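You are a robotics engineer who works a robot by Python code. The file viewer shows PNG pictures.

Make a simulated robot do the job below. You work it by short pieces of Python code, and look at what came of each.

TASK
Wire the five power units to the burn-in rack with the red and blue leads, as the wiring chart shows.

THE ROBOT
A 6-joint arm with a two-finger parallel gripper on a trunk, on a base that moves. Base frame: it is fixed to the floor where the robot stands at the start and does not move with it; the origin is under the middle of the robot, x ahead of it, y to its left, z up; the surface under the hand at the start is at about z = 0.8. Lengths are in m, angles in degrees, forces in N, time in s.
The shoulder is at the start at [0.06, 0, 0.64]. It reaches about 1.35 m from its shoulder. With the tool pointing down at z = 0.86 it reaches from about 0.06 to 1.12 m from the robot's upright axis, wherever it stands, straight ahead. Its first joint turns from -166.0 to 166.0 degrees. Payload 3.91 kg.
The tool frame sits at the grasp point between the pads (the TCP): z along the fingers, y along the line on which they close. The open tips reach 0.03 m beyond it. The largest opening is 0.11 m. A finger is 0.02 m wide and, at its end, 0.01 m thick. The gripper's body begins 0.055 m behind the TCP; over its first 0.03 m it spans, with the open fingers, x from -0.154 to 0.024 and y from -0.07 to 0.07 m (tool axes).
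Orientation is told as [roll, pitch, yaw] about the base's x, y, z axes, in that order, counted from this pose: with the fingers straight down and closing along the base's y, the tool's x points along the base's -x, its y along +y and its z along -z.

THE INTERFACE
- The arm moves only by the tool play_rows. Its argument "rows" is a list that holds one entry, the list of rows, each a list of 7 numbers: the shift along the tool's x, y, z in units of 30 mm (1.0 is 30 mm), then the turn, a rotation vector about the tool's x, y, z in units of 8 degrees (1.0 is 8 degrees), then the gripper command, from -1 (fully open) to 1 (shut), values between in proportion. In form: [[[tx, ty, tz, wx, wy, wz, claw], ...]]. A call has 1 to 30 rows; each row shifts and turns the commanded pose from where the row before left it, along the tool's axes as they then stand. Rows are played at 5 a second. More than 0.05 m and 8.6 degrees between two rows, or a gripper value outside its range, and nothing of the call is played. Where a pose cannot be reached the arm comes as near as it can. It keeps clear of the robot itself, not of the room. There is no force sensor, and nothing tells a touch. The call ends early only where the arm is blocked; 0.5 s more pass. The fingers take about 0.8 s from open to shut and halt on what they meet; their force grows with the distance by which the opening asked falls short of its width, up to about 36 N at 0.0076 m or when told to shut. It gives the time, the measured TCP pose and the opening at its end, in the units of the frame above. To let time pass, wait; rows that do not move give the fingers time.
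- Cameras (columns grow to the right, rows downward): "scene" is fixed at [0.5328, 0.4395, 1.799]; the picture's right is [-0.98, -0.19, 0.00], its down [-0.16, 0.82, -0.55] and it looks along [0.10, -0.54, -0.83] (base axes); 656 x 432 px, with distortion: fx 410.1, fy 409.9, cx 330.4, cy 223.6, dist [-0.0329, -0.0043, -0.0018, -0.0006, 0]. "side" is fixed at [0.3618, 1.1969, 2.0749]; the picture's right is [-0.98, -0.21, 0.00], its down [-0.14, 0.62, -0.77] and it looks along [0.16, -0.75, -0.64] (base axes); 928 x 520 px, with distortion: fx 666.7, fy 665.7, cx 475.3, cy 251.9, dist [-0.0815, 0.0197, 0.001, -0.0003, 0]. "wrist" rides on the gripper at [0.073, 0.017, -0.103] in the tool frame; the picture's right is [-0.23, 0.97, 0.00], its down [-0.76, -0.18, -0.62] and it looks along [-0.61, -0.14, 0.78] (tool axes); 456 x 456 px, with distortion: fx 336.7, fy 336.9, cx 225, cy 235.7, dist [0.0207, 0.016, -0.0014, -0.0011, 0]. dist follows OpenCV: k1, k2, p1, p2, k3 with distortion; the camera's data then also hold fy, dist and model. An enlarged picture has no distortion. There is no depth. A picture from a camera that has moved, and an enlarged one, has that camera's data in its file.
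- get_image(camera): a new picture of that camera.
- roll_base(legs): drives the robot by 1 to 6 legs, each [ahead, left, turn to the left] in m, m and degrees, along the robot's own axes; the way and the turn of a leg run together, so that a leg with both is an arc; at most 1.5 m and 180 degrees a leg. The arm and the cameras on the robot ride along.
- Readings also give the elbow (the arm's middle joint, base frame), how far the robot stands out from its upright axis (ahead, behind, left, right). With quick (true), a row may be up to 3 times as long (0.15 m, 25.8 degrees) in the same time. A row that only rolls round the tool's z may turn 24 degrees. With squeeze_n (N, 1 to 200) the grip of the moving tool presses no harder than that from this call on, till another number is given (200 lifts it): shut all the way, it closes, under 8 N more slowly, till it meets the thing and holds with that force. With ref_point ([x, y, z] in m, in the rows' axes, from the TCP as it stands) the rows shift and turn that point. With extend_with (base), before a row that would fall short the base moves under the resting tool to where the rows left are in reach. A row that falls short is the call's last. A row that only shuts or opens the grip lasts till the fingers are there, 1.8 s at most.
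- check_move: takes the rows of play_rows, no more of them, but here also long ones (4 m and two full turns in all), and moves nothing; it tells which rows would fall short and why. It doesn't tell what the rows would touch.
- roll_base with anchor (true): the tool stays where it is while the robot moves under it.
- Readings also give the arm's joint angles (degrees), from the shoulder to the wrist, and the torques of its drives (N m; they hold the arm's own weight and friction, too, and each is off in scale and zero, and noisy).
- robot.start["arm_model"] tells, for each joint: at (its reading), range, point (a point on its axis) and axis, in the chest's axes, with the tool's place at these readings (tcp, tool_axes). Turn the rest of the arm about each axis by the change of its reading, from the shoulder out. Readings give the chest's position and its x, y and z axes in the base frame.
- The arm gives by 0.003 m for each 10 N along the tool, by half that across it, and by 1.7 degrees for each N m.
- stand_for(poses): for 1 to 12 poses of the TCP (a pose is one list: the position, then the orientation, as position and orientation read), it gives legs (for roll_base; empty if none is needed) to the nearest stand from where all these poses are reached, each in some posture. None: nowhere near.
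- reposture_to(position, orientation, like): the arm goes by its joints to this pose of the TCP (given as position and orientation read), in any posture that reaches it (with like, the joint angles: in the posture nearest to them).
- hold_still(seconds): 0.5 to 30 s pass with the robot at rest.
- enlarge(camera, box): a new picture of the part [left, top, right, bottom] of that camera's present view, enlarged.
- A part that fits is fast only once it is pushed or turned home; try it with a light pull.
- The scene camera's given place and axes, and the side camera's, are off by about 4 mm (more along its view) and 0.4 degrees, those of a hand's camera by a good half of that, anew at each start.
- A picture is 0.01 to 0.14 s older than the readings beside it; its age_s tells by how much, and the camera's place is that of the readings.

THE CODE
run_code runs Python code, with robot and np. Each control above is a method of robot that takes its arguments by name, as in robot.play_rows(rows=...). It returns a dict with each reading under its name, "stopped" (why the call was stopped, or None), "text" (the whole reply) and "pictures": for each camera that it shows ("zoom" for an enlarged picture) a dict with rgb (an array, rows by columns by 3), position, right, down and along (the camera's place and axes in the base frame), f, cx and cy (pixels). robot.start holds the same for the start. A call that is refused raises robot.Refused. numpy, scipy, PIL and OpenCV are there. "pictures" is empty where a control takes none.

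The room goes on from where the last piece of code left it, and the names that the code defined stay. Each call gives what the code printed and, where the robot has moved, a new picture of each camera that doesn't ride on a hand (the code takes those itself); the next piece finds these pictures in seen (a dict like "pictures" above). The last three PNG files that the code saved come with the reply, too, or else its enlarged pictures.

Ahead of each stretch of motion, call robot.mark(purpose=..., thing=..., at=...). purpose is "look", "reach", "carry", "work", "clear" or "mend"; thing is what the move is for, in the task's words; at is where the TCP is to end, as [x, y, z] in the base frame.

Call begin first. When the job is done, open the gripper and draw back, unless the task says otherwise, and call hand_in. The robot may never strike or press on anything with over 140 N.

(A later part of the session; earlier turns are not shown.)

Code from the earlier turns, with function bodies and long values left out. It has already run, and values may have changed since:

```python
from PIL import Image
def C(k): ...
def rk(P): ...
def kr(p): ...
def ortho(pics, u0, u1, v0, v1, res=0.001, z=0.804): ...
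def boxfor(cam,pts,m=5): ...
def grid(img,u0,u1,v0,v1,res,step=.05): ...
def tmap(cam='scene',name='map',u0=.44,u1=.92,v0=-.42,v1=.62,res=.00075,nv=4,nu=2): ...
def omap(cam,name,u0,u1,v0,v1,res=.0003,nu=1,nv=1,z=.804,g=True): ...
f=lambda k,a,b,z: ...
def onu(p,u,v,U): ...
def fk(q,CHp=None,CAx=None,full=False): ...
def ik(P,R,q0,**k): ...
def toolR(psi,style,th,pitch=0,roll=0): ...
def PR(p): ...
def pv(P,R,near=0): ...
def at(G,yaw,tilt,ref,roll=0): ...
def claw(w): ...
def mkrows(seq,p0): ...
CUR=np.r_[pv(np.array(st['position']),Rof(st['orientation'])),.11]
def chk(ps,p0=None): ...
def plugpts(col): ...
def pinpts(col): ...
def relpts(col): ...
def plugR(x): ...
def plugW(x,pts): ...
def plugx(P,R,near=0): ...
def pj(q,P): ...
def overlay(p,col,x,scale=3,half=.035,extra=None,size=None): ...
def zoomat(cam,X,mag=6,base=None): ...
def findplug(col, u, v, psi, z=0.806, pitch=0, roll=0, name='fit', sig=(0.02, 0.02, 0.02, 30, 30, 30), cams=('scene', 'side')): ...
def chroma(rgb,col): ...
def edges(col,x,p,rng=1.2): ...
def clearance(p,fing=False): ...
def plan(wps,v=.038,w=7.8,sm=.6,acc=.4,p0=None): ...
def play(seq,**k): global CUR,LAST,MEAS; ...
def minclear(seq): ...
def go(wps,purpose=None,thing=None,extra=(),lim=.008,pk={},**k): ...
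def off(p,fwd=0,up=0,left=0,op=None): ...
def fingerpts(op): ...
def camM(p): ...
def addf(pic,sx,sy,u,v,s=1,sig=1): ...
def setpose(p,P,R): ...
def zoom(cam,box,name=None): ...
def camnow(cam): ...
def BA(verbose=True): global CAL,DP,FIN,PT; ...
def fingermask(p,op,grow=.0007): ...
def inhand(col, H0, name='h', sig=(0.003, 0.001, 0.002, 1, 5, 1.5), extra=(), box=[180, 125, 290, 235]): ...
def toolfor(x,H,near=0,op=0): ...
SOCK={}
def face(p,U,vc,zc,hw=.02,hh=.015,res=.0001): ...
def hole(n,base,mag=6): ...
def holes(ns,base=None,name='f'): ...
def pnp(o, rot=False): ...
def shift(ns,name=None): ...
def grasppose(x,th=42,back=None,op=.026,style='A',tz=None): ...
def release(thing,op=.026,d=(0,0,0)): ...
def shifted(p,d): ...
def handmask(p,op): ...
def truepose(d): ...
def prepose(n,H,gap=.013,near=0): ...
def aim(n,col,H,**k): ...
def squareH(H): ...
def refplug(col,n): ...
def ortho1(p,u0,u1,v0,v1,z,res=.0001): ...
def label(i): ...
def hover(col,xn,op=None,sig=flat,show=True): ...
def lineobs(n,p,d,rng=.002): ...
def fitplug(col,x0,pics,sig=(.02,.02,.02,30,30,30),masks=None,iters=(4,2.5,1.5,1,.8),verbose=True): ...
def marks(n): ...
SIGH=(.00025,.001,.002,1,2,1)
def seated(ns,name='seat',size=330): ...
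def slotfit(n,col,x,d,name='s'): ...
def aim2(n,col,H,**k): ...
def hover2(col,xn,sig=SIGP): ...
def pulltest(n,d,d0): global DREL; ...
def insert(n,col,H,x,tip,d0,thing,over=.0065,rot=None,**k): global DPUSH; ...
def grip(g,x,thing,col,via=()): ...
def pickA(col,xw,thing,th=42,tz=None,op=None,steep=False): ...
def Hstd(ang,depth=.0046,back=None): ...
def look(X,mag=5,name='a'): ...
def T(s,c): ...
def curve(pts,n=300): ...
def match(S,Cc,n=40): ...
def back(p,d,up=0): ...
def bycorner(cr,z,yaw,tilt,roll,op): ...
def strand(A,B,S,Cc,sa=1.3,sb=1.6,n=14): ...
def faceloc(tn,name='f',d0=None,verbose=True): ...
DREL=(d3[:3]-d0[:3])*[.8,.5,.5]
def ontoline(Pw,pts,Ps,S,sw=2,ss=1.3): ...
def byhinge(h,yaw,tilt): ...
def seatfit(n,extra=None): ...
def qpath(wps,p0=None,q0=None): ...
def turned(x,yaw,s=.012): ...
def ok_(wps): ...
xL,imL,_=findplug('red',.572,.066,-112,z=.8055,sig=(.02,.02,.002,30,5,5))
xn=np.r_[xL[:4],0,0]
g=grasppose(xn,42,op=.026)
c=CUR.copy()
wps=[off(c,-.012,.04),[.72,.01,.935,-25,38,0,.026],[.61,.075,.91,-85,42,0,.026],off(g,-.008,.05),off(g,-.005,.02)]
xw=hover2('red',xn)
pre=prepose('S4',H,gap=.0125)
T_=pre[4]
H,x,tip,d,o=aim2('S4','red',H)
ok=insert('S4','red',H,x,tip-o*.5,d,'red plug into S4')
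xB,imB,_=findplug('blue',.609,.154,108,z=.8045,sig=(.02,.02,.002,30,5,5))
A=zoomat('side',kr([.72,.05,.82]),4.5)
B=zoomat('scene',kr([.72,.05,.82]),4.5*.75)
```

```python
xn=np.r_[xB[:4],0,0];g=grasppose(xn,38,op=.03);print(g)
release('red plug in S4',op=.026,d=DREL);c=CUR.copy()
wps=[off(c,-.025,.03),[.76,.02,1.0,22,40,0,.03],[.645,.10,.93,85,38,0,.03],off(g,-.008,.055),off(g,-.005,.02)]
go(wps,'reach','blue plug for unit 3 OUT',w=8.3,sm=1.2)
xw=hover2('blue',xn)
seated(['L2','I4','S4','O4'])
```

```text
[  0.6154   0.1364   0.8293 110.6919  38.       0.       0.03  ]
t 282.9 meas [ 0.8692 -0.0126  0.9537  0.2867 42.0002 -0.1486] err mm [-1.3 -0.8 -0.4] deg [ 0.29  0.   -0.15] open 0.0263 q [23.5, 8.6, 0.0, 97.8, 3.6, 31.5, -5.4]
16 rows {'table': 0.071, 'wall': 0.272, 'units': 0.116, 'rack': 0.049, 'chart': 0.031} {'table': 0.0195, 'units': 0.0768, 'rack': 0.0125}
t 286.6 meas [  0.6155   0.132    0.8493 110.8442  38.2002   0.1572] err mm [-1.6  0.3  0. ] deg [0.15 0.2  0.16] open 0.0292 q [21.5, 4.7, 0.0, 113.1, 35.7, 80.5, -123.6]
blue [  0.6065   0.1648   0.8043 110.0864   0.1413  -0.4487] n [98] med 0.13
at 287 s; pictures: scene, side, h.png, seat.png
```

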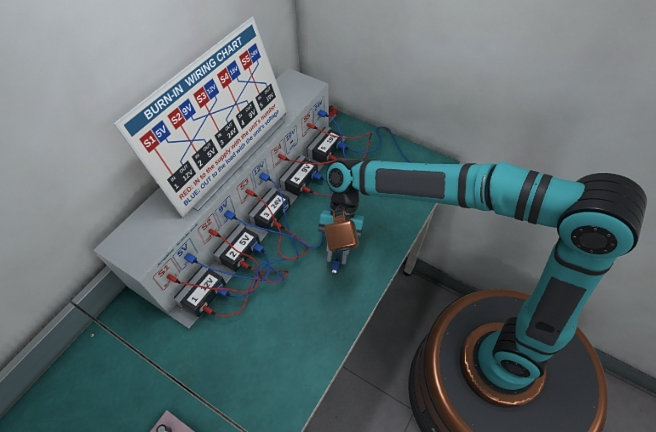

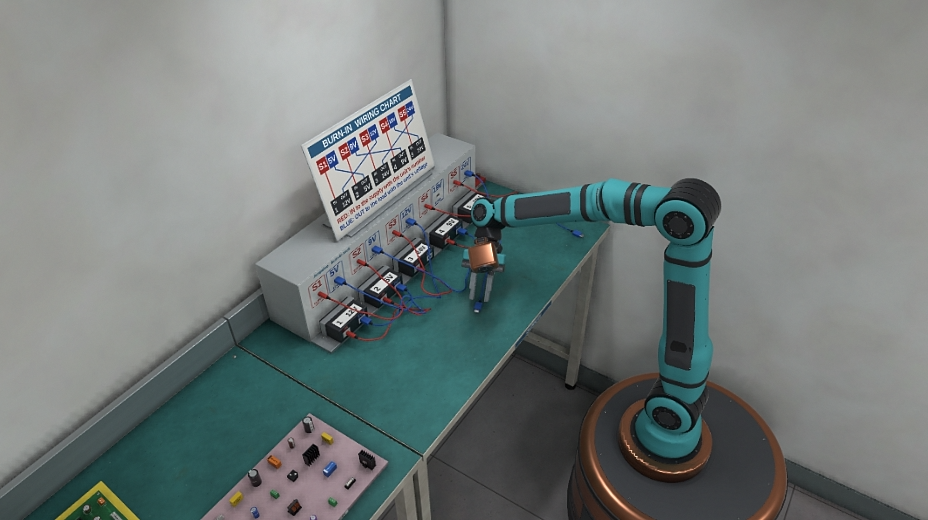

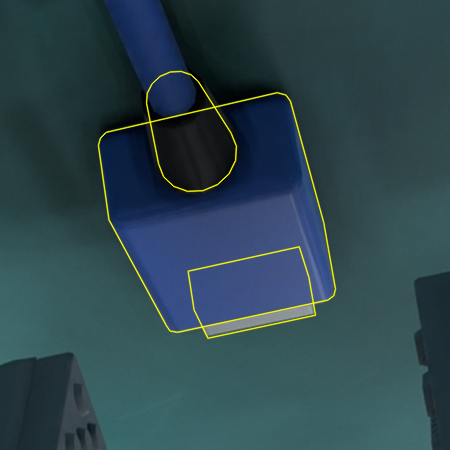

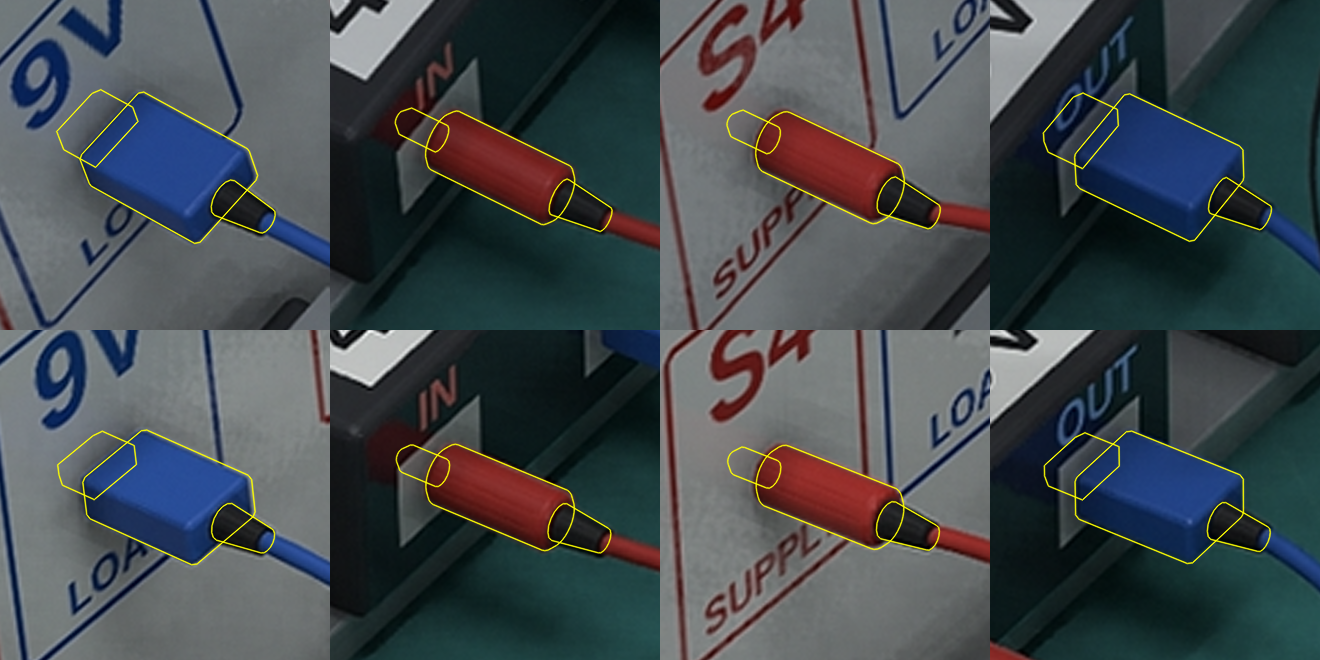

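```python
xw[4]=0
H=pickA('blue',xw,'blue plug for unit 3 OUT',th=38,tz=xw[2]-.0044,op=.028)
H2,x,_=inhand('blue',H,name='h0',sig=SIGH);H=squareH(H2)
pre=prepose('O3',H,gap=.0125);T_=pre[4];print(pre,clearance(pre))
go([[.618,.128,.865,100,T_,0,0],[.662,.082,.887,50,T_,0,0],[.738,.07,.873,5,T_,0,0],off(pre,-.015,.004),pre],'carry','blue lead to unit 3 OUT',v=.022,w=8.3,sm=1.2)
H,x,tip,d,o=aim2('O3','blue',H)
Image.open('h.png').save('h1.png');look([.72,-.10,.84],mag=4,name='k');Image.open('h1.png').save('h2.png')
```

```text
({'table': 0.052, 'wall': 0.332, 'units': 0.115, 'rack': 0.172, 'chart': 0.184}, {'table': -0.0001, 'units': 0.1608, 'rack': 0.2358})
t 288.4 meas [  0.6139   0.1368   0.8291 110.2589  38.      -0.0788] err mm [-2.7 -0.5 -0.6] deg [ 0.17  0.   -0.08] open 0.0168 q [21.0, 5.3, 0.0, 114.5, 36.2, 78.1, -124.2]
blue [  0.6062   0.1648   0.8049 110.2298  -0.2997  -0.4387] n [63] med 0.11
in tool [-0.0079  0.0003  0.0377] axis [-0.7848  0.0025  0.6198] tilt 38.3
[ 0.7828  0.0766  0.8533  0.     38.2997  0.      0.    ] {'table': 0.07457273404326259, 'wall': 0.40459999999999996, 'units': 0.05647884919867907, 'rack': 0.035284997724757794, 'chart': 0.06320760307568166}
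17 rows {'table': 0.059, 'wall': 0.297, 'units': 0.056, 'rack': 0.035, 'chart': 0.063} {'table': 0.0078, 'units': 0.0148, 'rack': 0.0898}
t 292.1 meas [ 0.7812  0.0767  0.8511  0.3064 38.3004  0.2354] err mm [-1.6  0.1 -2.2] deg [0.31 0.   0.24] open 0.0168 q [15.5, 4.2, 0.0, 113.3, -6.7, 24.2, 10.0]
hand shift mm [-1.69  0.42 -1.66] deg [0.19 0.05 0.42] {'I3': 37, 'O3': 7, 'I4': 37} med 0.1
blue [ 0.8123  0.0769  0.8284  0.491   0.1723 -0.5346] n [63] med 0.12
in tool [-0.0078  0.0003  0.0378] axis [-0.7866  0.0086  0.6174] tilt 38.1
plug [ 0.8106  0.0775  0.8267  0.9107  0.1286 -0.3419] tip-socket mm [-5.16  1.08 -1.83]
socket off model mm [0.   0.05 0.05] score 1160
tip-hole [-5.16  1.03 -1.88]
at 292 s; pictures: scene, side, k1.png, k2.png, h2.png
```

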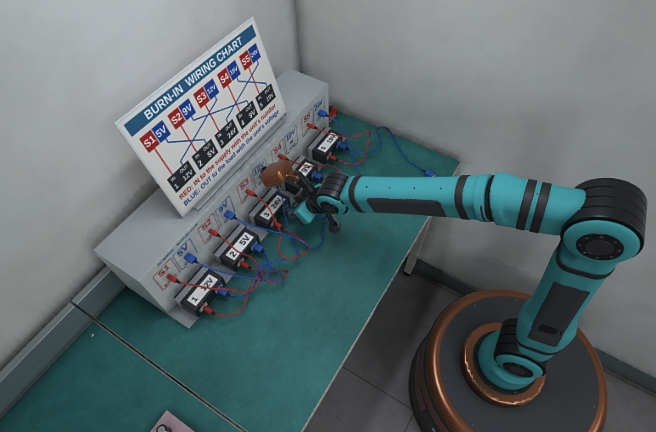

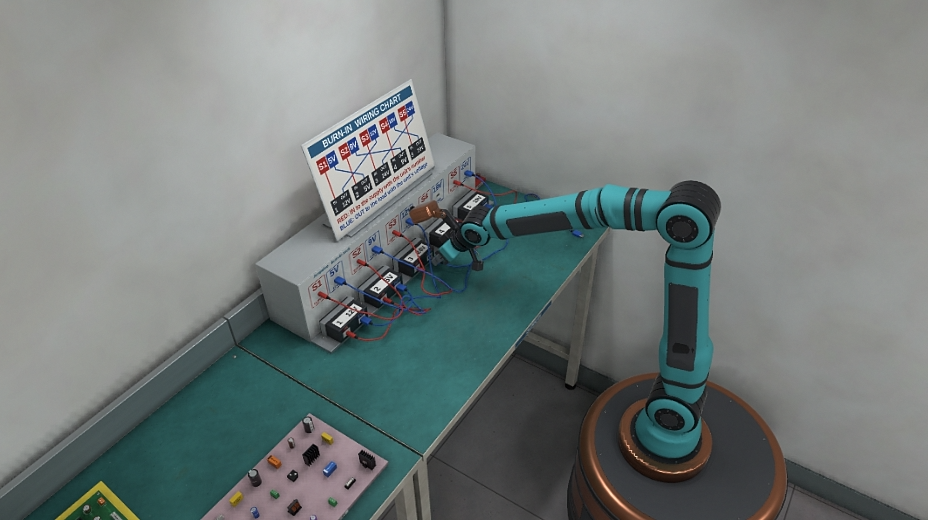

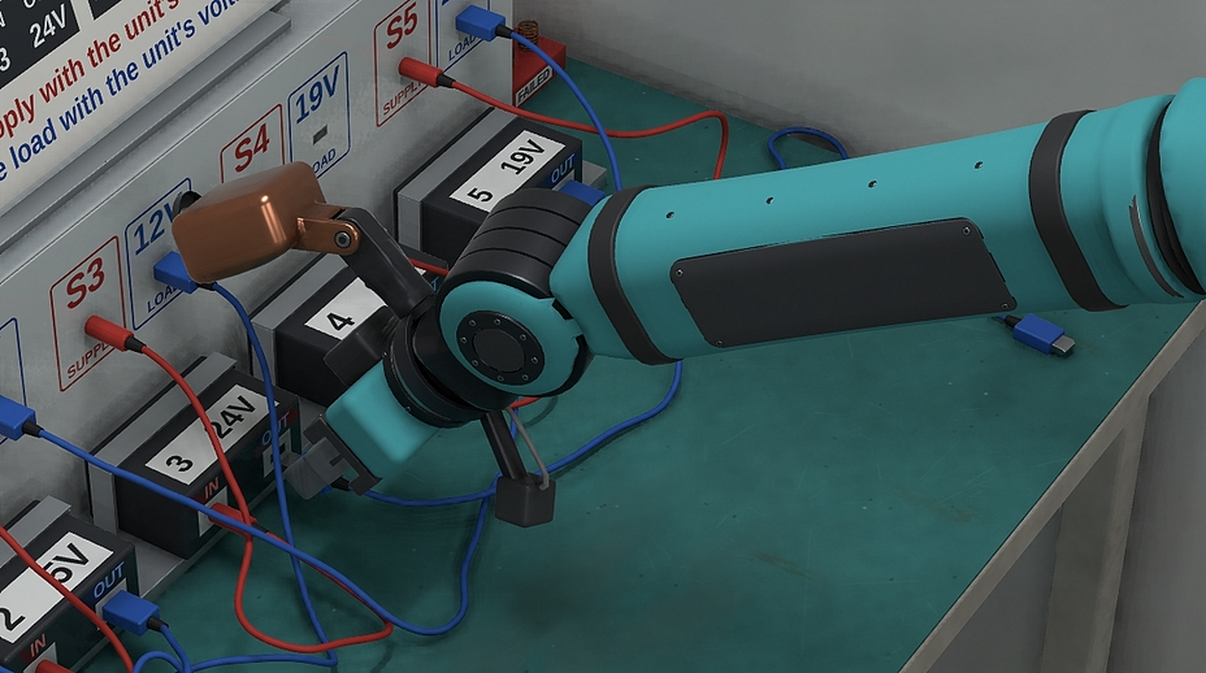

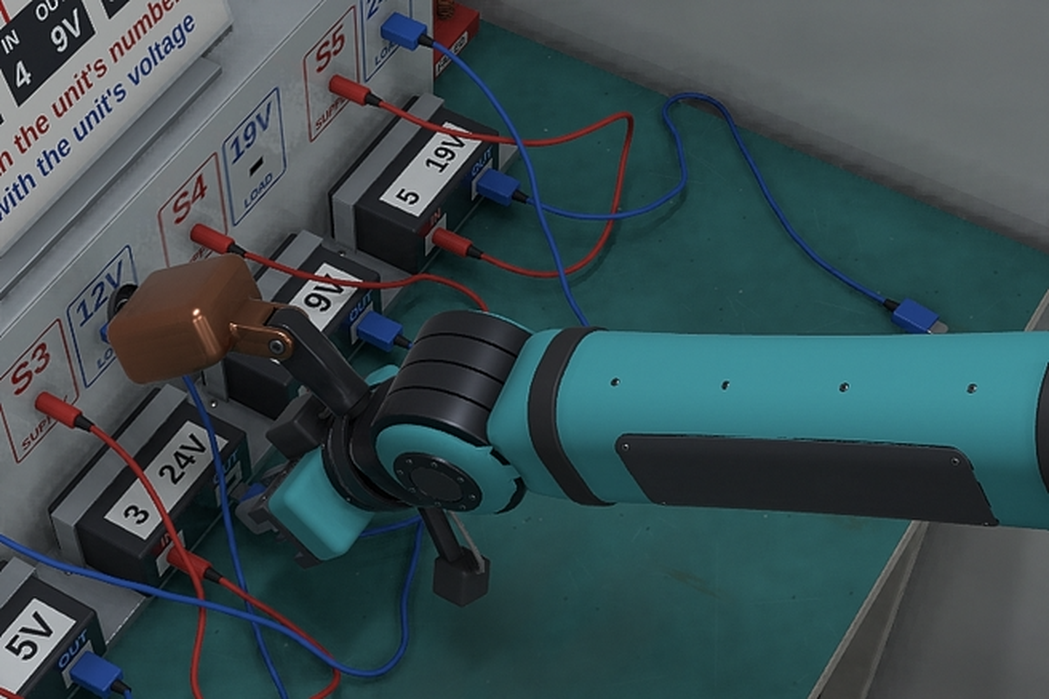

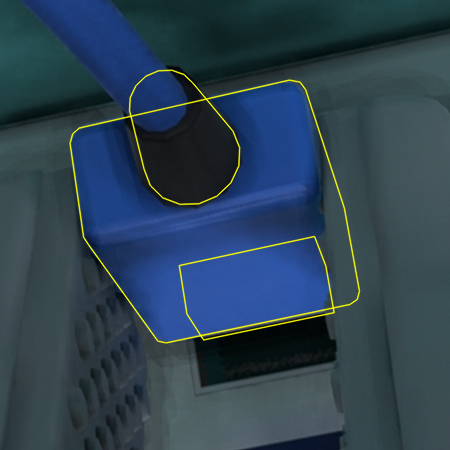

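```python
ok=insert('O3','blue',H,x,tip-o,d,'blue plug into unit 3 OUT');print(ok)
x5,im,_=findplug('blue',.527,-.287,174,z=.8045,sig=(.02,.02,.002,30,5,5))
omap('scene','m1',.46,.90,-.40,.0,res=.0004,nv=2,nu=2)
```

```text
t 293.5 meas [ 0.7933  0.0753  0.8541  0.4048 37.9004  0.2367] err mm [-3.6 -0.3 -1.1] deg [ 0.4  -0.4   0.24] open 0.0168 q [15.7, 5.4, 0.0, 111.6, -6.0, 25.1, 9.2]
lag 1.9 torque -2.57 before -1.17
t 294.3 meas [ 0.7949  0.0759  0.8544  0.2019 37.2004  0.239 ] err mm [-8.5  0.3 -0.8] deg [ 0.2  -1.1   0.24] open 0.0168 q [15.8, 5.8, 0.0, 111.0, -5.8, 26.1, 9.1]
torque -5.39
hand shift mm [-8.76  0.62 -0.85] deg [0.24 1.01 0.39] {'I3': 37, 'O3': 3, 'I4': 39} med 0.09
blue [ 0.833   0.0759  0.8304  0.6346  0.5857 -0.9614] n [64] med 0.22
in tool [-0.0079  0.0003  0.0378] axis [-0.791   0.0111  0.6117] tilt 37.7
plug [ 0.8242  0.0767  0.829   1.0211 -0.4194 -0.7073] tip-socket mm [8.45 0.28 0.38]
gap at push 0.6
t 295.1 meas [ 0.7945  0.0747  0.8559  0.3064 38.3004  0.2354] err mm [-0.5 -1.   0.3] deg [0.31 0.   0.24] open 0.0168 q [15.7, 5.3, 0.0, 111.7, -6.3, 24.7, 9.5]
torque -0.86
hand shift mm [-0.24  0.61 -1.78] deg [0.24 0.08 0.38] {'I3': 38, 'O3': 4, 'I4': 39} med 0.1
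hand moved 0.1, held back by 1.5
True
blue [  0.5141  -0.2842   0.8039 173.057   -0.0127  -0.9326] n [58, 91] med 0.09
at 295 s; pictures: scene, side, f.png, fit.png, m1.png
```

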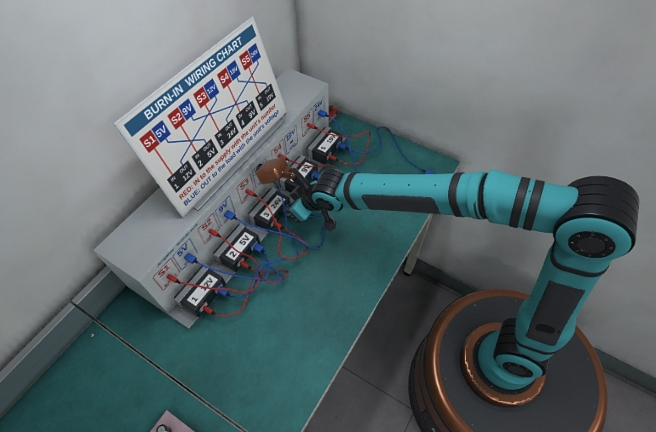

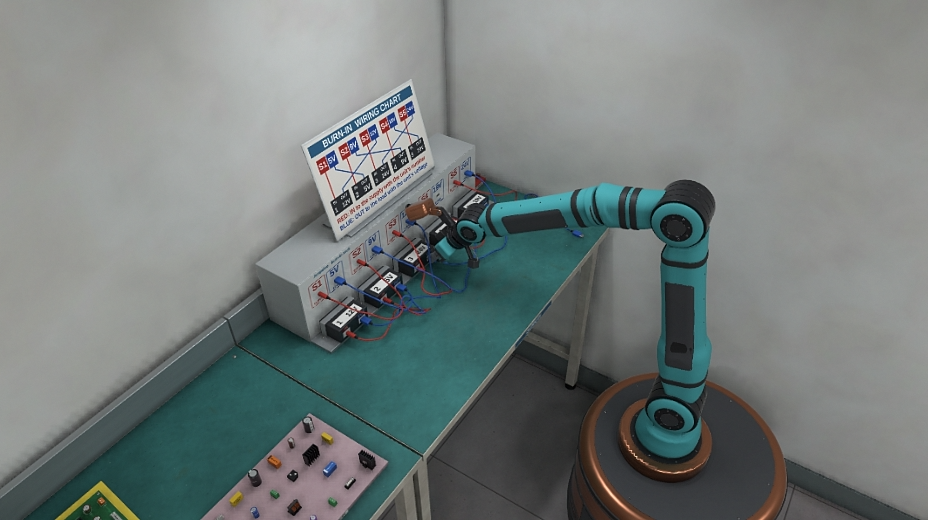

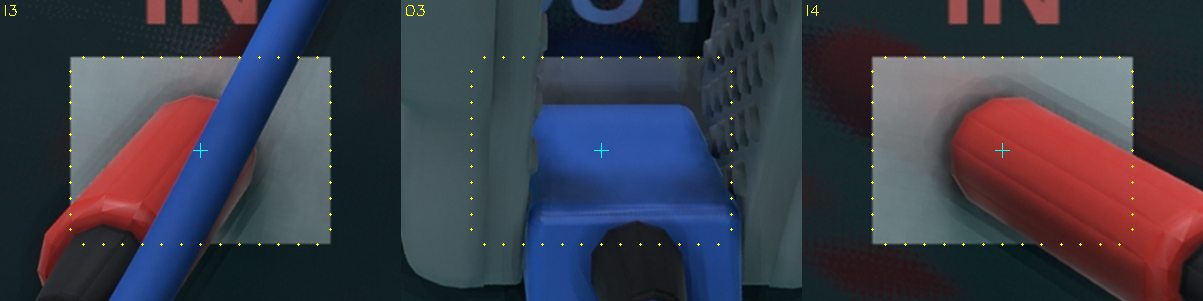

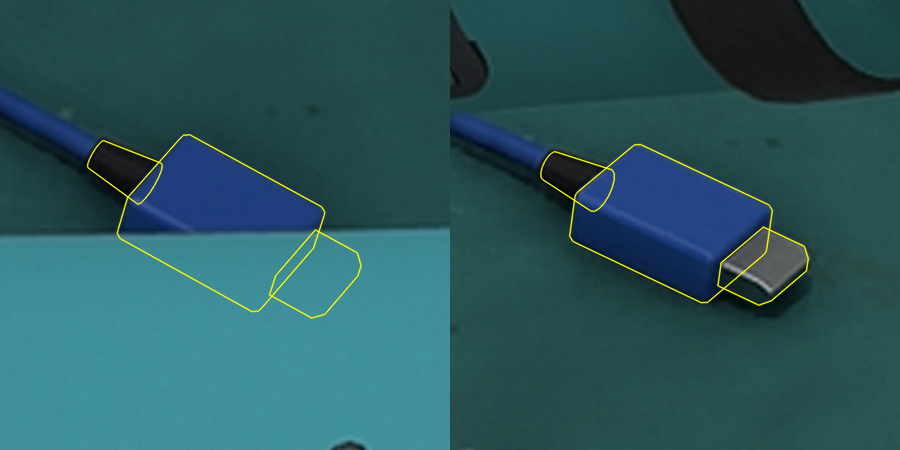

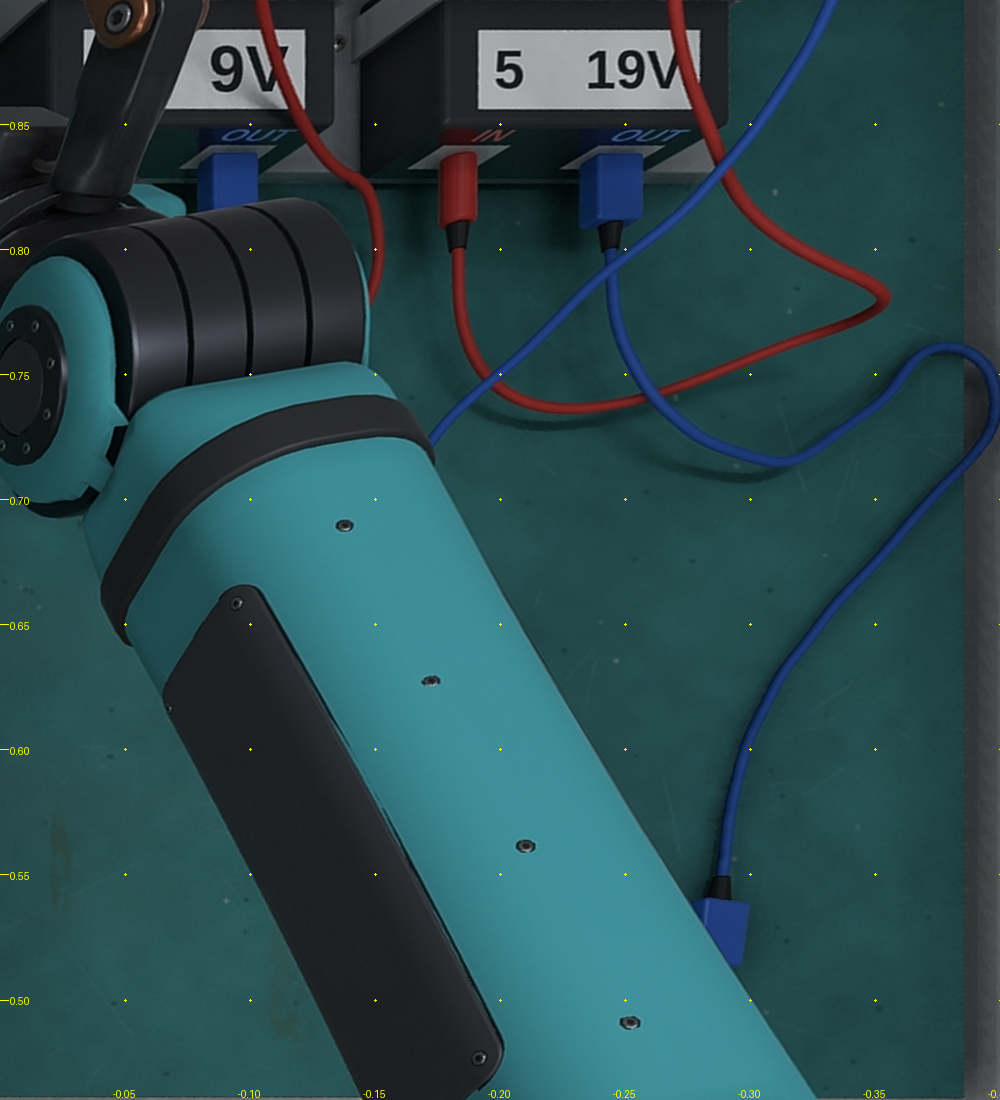

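```python
c=CUR.copy();c[:3]+=DREL;c[6]=.028
for yaw in(-187,-180,-175):
    for th in(38,40,42):
        g=grasppose(turned(x5,yaw),th,op=.03)
        wps=[off(c,-.012,.04),[.72,.02,.96,-25,38,0,.03],[.60,-.15,.92,-110,th,0,.03],[.555,-.265,.868,yaw+12,th,0,.03],off(g,-.004,.018),g]
        Q=qpath(wps);P_,R_,pts=fk(Q[-1],full=True)
        print(yaw,th,ok_(wps),Q[-1].round(0),abs(Q).max(0).round(0),minclear(plan(wps))[0]['wall'],rk(np.array(pts))[2:].round(3).tolist())
```

```text
-187 38 OK [ 49.  14. 104. -13.  98. 161.] [ 49.  14. 111.  41.  99. 161.] 0.024 [[0.222, -0.066, 1.204], [0.378, -0.148, 1.164], [0.668, -0.303, 0.991], [0.626, -0.298, 0.936]]
-187 40 OK [ 48.  15. 103. -13. 100. 161.] [ 48.  15. 111.  42. 101. 161.] 0.023 [[0.228, -0.068, 1.202], [0.384, -0.151, 1.161], [0.675, -0.304, 0.986], [0.63, -0.298, 0.932]]
-187 42 OK [ 48.  15. 103. -14. 101. 162.] [ 48.  15. 112.  43. 102. 162.] 0.022 [[0.234, -0.071, 1.2], [0.39, -0.153, 1.157], [0.681, -0.305, 0.981], [0.634, -0.299, 0.929]]
-180 38 OK [ 47.  13. 105. -16.  97. 156.] [ 47.  13. 111.  41.  97. 156.] 0.042 [[0.218, -0.059, 1.206], [0.376, -0.138, 1.165], [0.67, -0.286, 0.991], [0.626, -0.286, 0.936]]
-180 40 OK [ 47.  14. 104. -17.  98. 157.] [ 47.  14. 111.  42.  99. 157.] 0.042 [[0.224, -0.061, 1.204], [0.382, -0.14, 1.162], [0.676, -0.286, 0.986], [0.631, -0.286, 0.932]]
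-180 42 OK [ 47.  15. 104. -17. 100. 157.] [ 47.  15. 112.  43. 100. 157.] 0.042 [[0.231, -0.064, 1.202], [0.388, -0.141, 1.159], [0.682, -0.286, 0.981], [0.635, -0.286, 0.929]]
-175 38 OK [ 46.  13. 105. -18.  95. 153.] [ 46.  13. 111.  41.  96. 153.] 0.039 [[0.215, -0.054, 1.208], [0.373, -0.131, 1.166], [0.669, -0.273, 0.991], [0.626, -0.277, 0.936]]
-175 40 OK [ 46.  13. 105. -19.  97. 153.] [ 46.  13. 111.  42.  97. 153.] 0.039 [[0.221, -0.056, 1.206], [0.38, -0.132, 1.163], [0.675, -0.273, 0.986], [0.63, -0.276, 0.932]]
-175 42 OK [ 46.  14. 105. -20.  99. 154.] [ 46.  14. 112.  43.  99. 154.] 0.04 [[0.227, -0.058, 1.204], [0.386, -0.133, 1.16], [0.681, -0.272, 0.981], [0.634, -0.276, 0.929]]
at 295 s; pictures: scene, side
```

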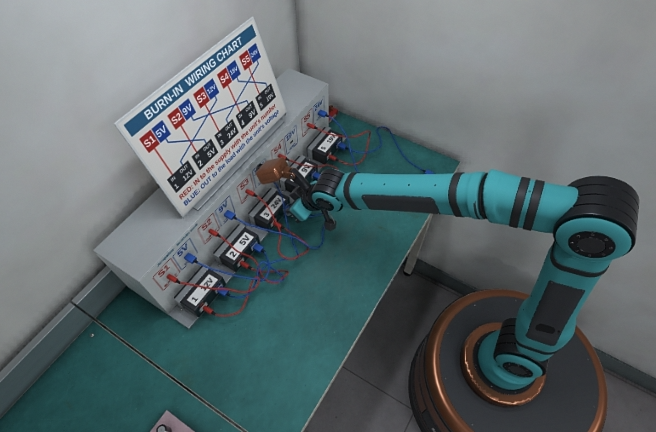

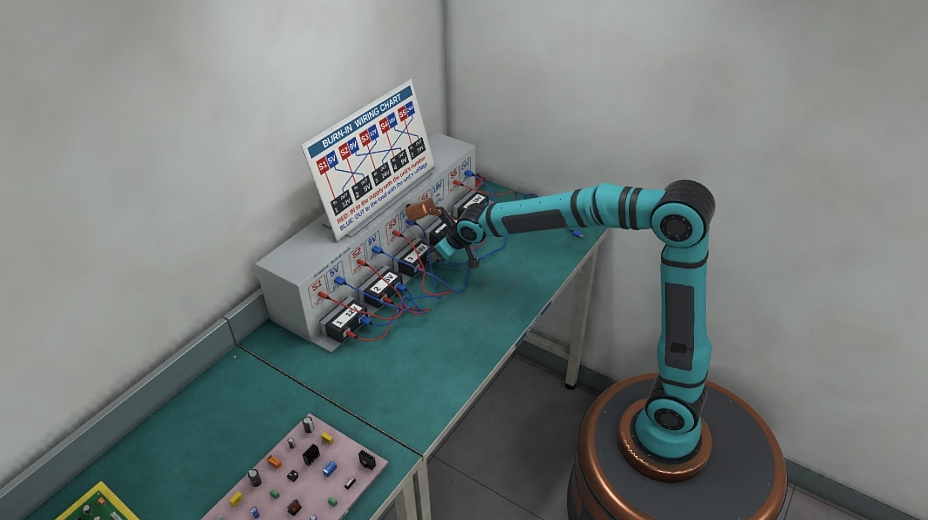

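```python
g=grasppose(turned(x5,-181),42,op=.031)
release('blue plug in unit 3 OUT',op=.028,d=DREL);c=CUR.copy()
wps=[off(c,-.012,.04),[.72,.02,.96,-25,39,0,.031],[.60,-.15,.92,-110,41,0,.031],[.555,-.262,.868,-169,42,0,.031],off(g,-.004,.018)]
go(wps,'reach','last blue plug, for the 19V load socket',w=8.3,sm=1.2)
xn=np.r_[x5[:3],x5[3]-360,0,0];xw=hover2('blue',xn)
seated(['O3','I3','L3','S3'])
```

```text
t 295.8 meas [ 0.7942  0.0747  0.855   0.2684 38.3007  0.3139] err mm [-1.9 -1.1 -0.5] deg [0.27 0.   0.31] open 0.0279 q [15.7, 5.3, 0.0, 111.7, -6.2, 24.7, 9.5]
25 rows {'table': 0.06, 'wall': 0.04, 'units': 0.07, 'rack': 0.027, 'chart': 0.06} {'table': 0.0175, 'units': 0.0071, 'rack': 0.0821}
t 301.4 meas [   0.5493   -0.288     0.8436 -180.9463   41.9      -0.0744] err mm [ 0.8 -2.  -2.9] deg [ 0.05 -0.1  -0.07] open 0.0309 q [47.0, 14.0, 0.0, 102.5, -16.9, 101.7, 156.9]
blue [   0.511    -0.2823    0.8065 -187.3464    0.2711   -0.1047] n [94] med 0.3
at 301 s; pictures: scene, side, h.png, seat.png
```

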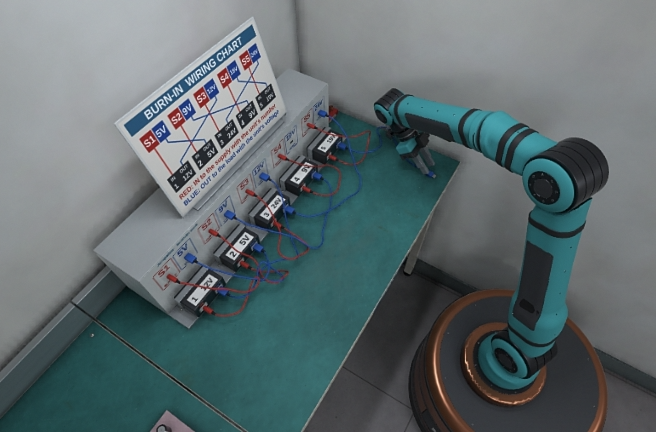

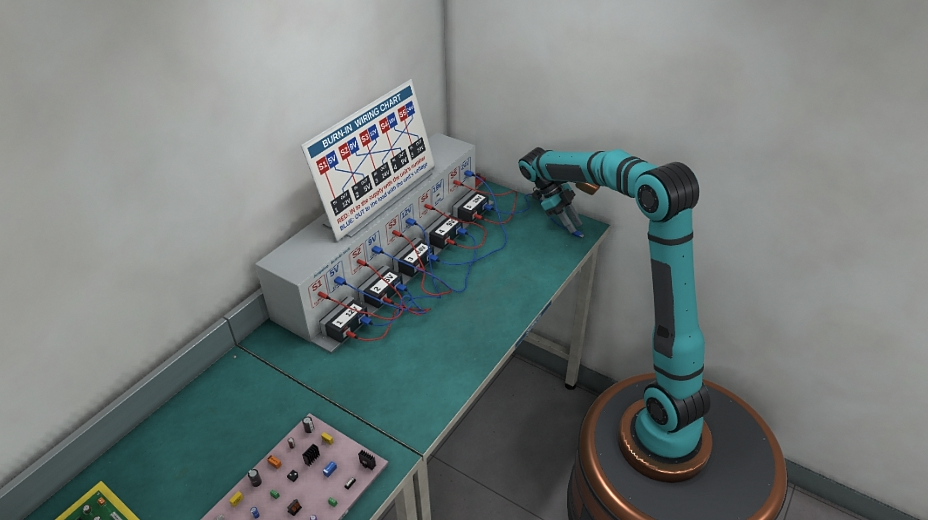

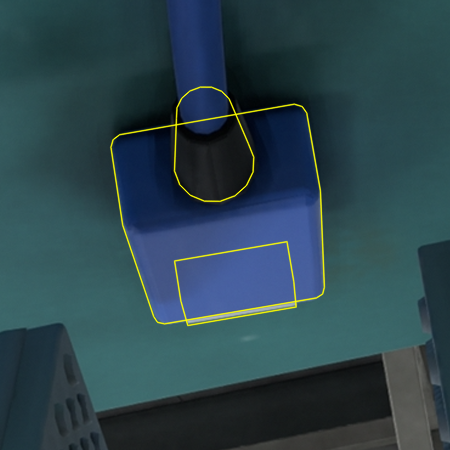

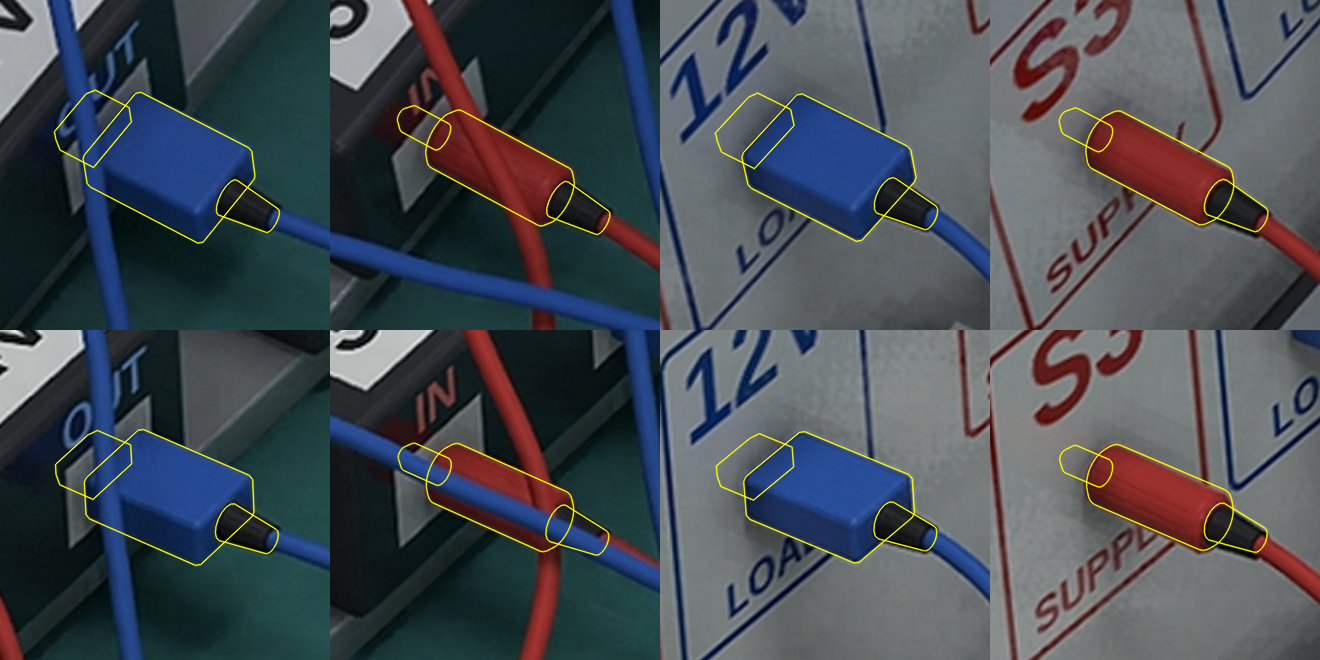

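```python
xf=hover('blue',xw,sig=(.004,.003,.003,3,.3,.3))
xm=xw*.4+xf*.6;xm[4:]=0
H=pickA('blue',turned(xm,-181),'last blue plug, for the 19V load socket',th=42,tz=xm[2]-.0044,op=.029)
H2,x,_=inhand('blue',H,name='h0',sig=(.001,.001,.002,3,2,1))
```

```text
blue [   0.5095   -0.2821    0.8059 -187.3521    0.583    -0.0859] n [94] med 0.13
({'table': 0.044, 'wall': 0.041, 'units': 0.119, 'rack': 0.141, 'chart': 0.163}, {'table': 0.0018, 'units': 0.236, 'rack': 0.311})
t 302.9 meas [   0.54     -0.2851    0.8298 -181.0133   42.0002   -0.1486] err mm [-0.5 -1.  -0.9] deg [-0.01  0.   -0.15] open 0.0167 q [47.1, 13.9, 0.0, 104.5, -16.9, 100.1, 157.2]
blue [  0.5095  -0.2836   0.8063 179.771    1.8264   0.9161] n [63] med 0.18
in tool [-0.0067  0.0001  0.0389] axis [-0.764   0.0134  0.645 ] tilt 40.2
at 303 s; pictures: scene, side, h.png, h0.png
```

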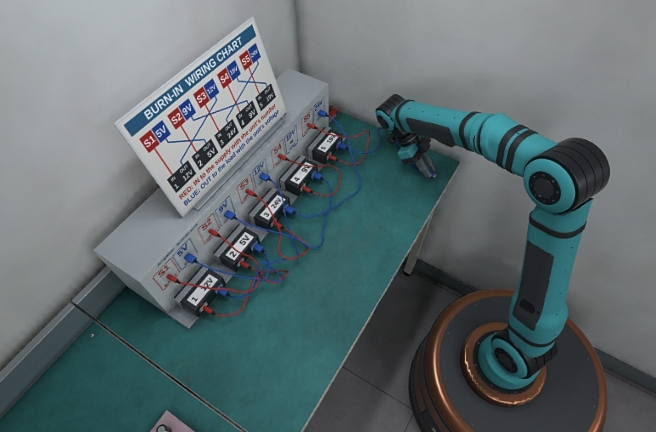

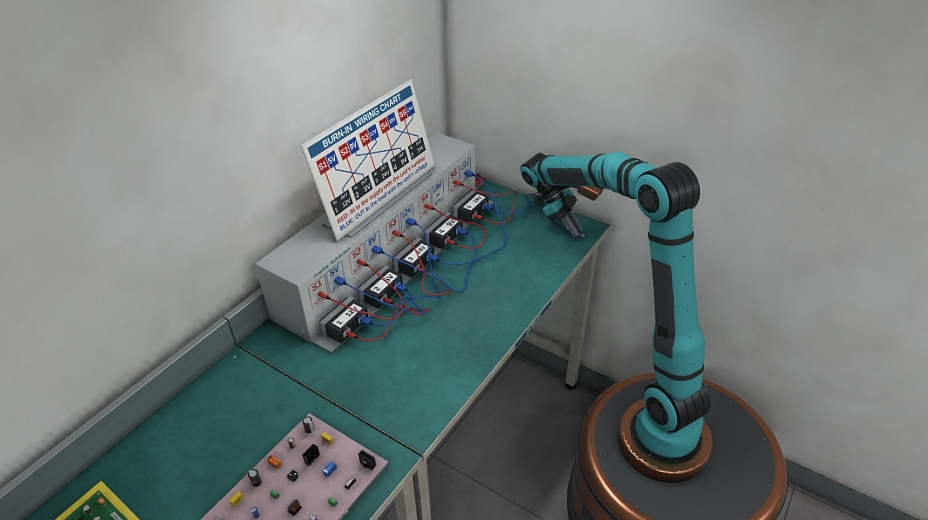

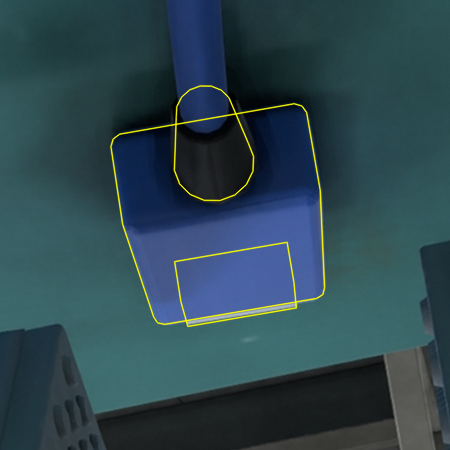

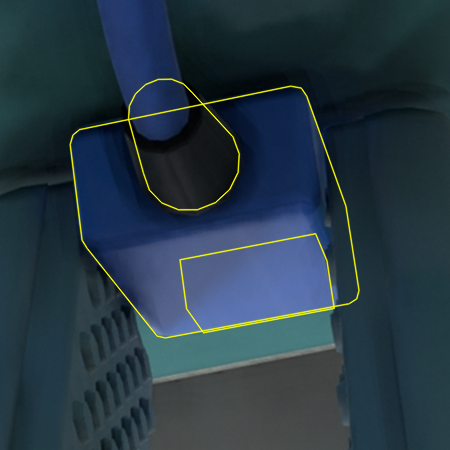

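```python
H=squareH(H2);pre=prepose('L4',H,gap=.013);T_=pre[4];print(pre,clearance(pre))
go([[.552,-.265,.860,-169,41,0,0],[.60,-.19,.92,-110,T_,0,0],[.69,-.125,.98,-42,T_,0,0],[.785,-.086,.985,-6,T_,0,0],off(pre,-.022,.004),pre],'carry','blue lead of unit 5 to the 19V load socket',v=.026,w=8.3,sm=1.2)
H,x,tip,d,o=aim2('L4','blue',H)
Image.open('h.png').save('h1.png');look([.76,-.14,.86],mag=4,name='k');Image.open('h1.png').save('h2.png')
```

```text
[ 0.8566 -0.0754  0.9541  0.     40.1734  0.      0.    ] {'table': 0.17125994033319014, 'wall': 0.2526, 'units': 0.1142599403331902, 'rack': 0.048435113815830544, 'chart': 0.027128883937745037}
26 rows {'table': 0.051, 'wall': 0.048, 'units': 0.111, 'rack': 0.048, 'chart': 0.027} {'table': 0.0085, 'units': 0.0678, 'rack': 0.0154}
t 308.7 meas [ 0.8567 -0.077   0.9545  0.3141 40.2004  0.2291] err mm [ 0.1 -1.6  0.4] deg [0.31 0.03 0.23] open 0.0168 q [29.1, 8.3, 0.0, 97.7, 10.4, 34.2, -15.1]
hand shift mm [-0.93 -0.08 -1.83] deg [ 0.25 -0.36  0.41] {'S4': 61, 'L4': 21, 'S5': 64} med 0.45
blue [ 0.8867 -0.0753  0.9288  0.1681  0.6147  1.1798] n [65] med 0.16
in tool [-0.0067  0.0001  0.0388] axis [-0.771   0.0029  0.6369] tilt 39.6
plug [ 0.8858 -0.0752  0.9271  0.5746  0.9802  1.4249] tip-socket mm [-5.    0.29 -1.43]
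socket off model mm [ 0.   -0.05  0.15] score 1089
tip-hole [-5.    0.34 -1.58]
at 310 s; pictures: scene, side, k1.png, k2.png, h2.png
```

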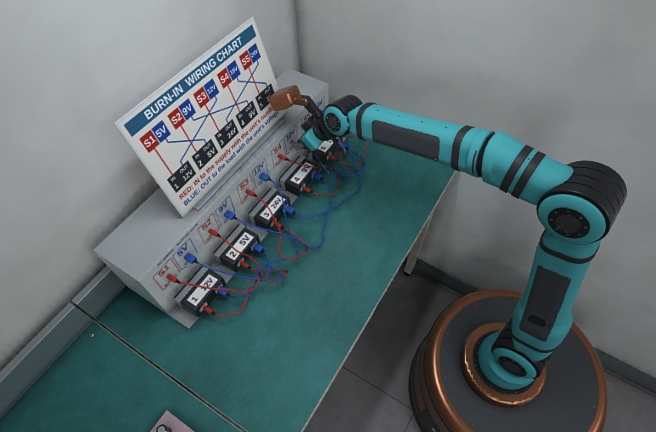

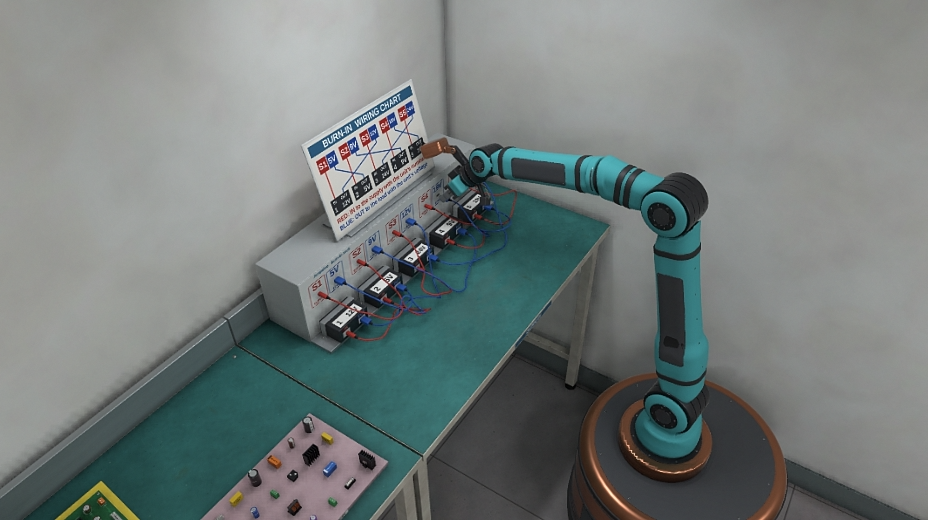

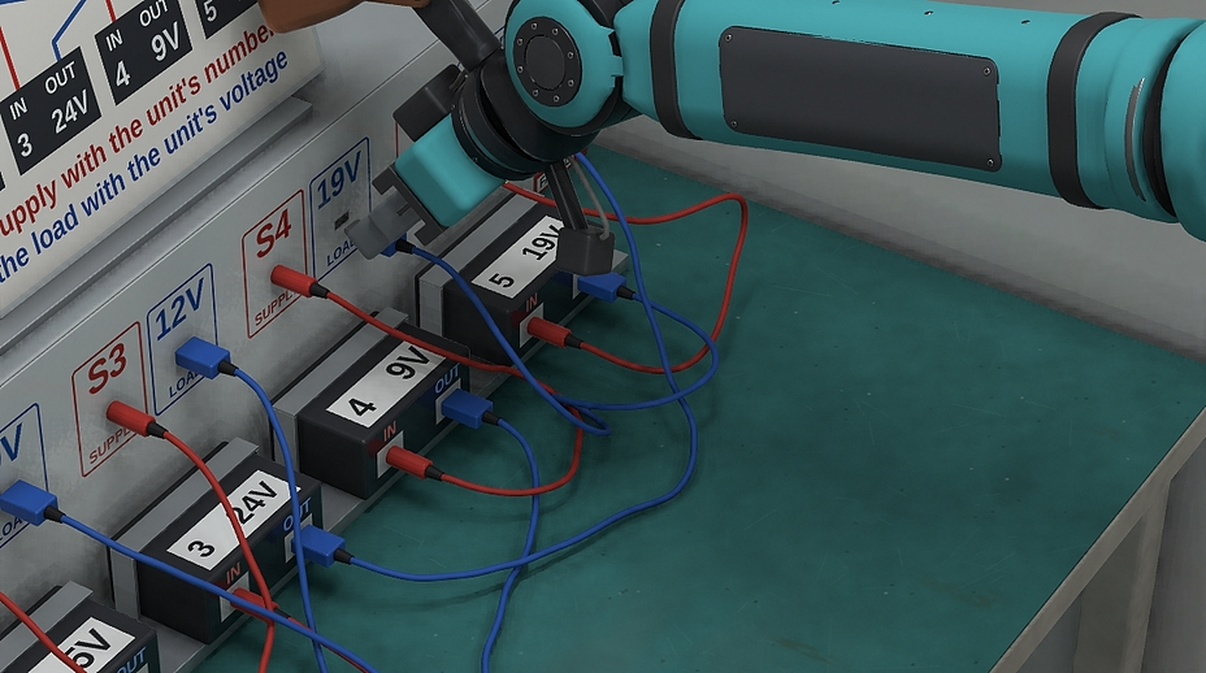

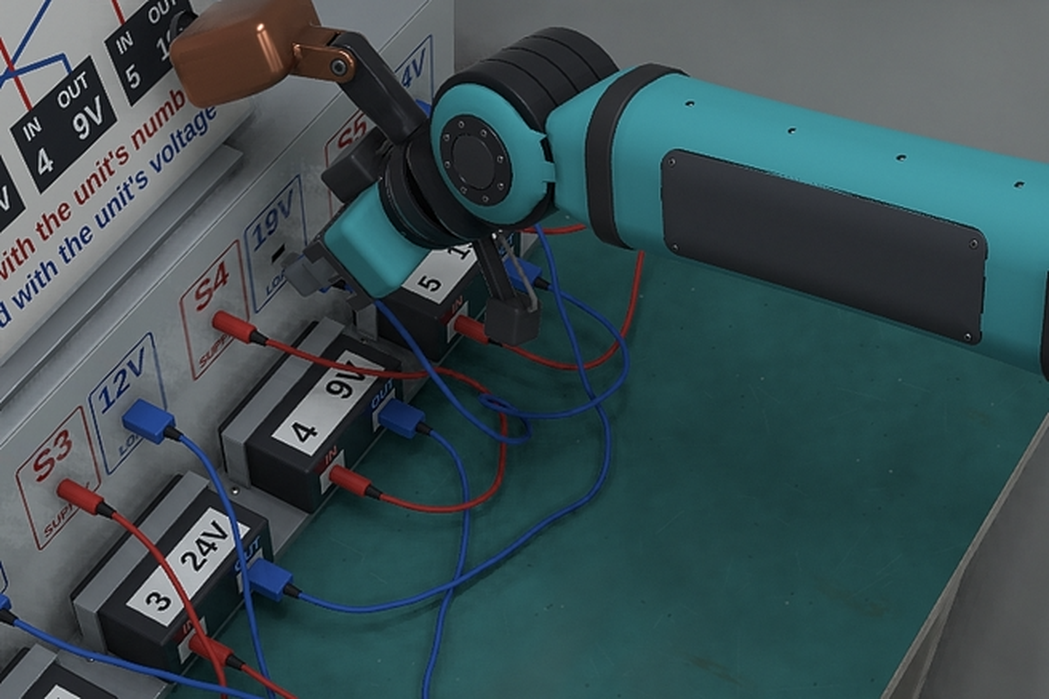

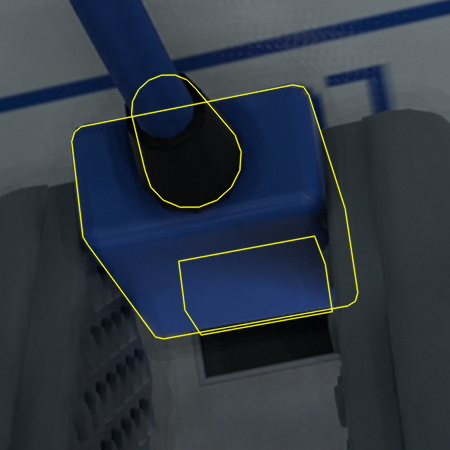

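```python
P,R=truepose(d);xa=plugx(P+R@H2[0],R@H2[1]);tipa=rk(plugW(xa,[[.009,0,0]])[0]);print(((tipa-o-SOCK['L4'])*1e3).round(2))
ok=insert('L4','blue',H,x,(tip+tipa)/2-o,d,'blue plug into the 19V load socket');print(ok)
```

```text
[-4.94  0.46 -1.73]
t 311.3 meas [ 0.8662 -0.0763  0.955   0.3121 39.7004  0.2308] err mm [-4.4 -0.5 -0.8] deg [ 0.31 -0.47  0.23] open 0.0168 q [29.0, 9.5, 0.0, 95.9, 9.9, 35.6, -14.6]
lag 3.5 torque -3.55 before -1.09
t 312.2 meas [ 0.8711 -0.0763  0.9549  0.3379 39.4011  0.3864] err mm [-6.  -0.5 -0.9] deg [ 0.34 -0.77  0.39] open 0.0168 q [28.9, 10.0, 0.0, 95.3, 9.6, 35.9, -14.2]
torque -4.55
hand shift mm [-6.81 -0.07 -1.11] deg [0.32 0.56 0.43] {'S4': 52, 'L4': 28, 'S5': 64} med 0.28
blue [ 0.9073 -0.0757  0.9303  0.352   0.2973  1.1431] n [64] med 0.14
in tool [-0.0066  0.0001  0.039 ] axis [-0.7674  0.0061  0.6411] tilt 39.9
plug [ 0.9005 -0.0756  0.9288  0.7836 -0.2642  1.473 ] tip-socket mm [ 9.65 -0.06  0.11]
gap at push -0.7
t 312.9 meas [ 0.8707 -0.0762  0.9544  0.2145 40.3004  0.2288] err mm [ 0.9 -0.4 -1.8] deg [0.21 0.13 0.23] open 0.0168 q [28.9, 9.6, 0.0, 96.0, 10.0, 34.7, -14.5]
torque -0.35
hand shift mm [ 0.48 -0.02 -1.93] deg [ 0.25 -0.18  0.38] {'S4': 57, 'L4': 29, 'S5': 68} med 0.35
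hand moved 0.0, held back by 1.4
True
at 313 s; pictures: scene, side, f.png
```

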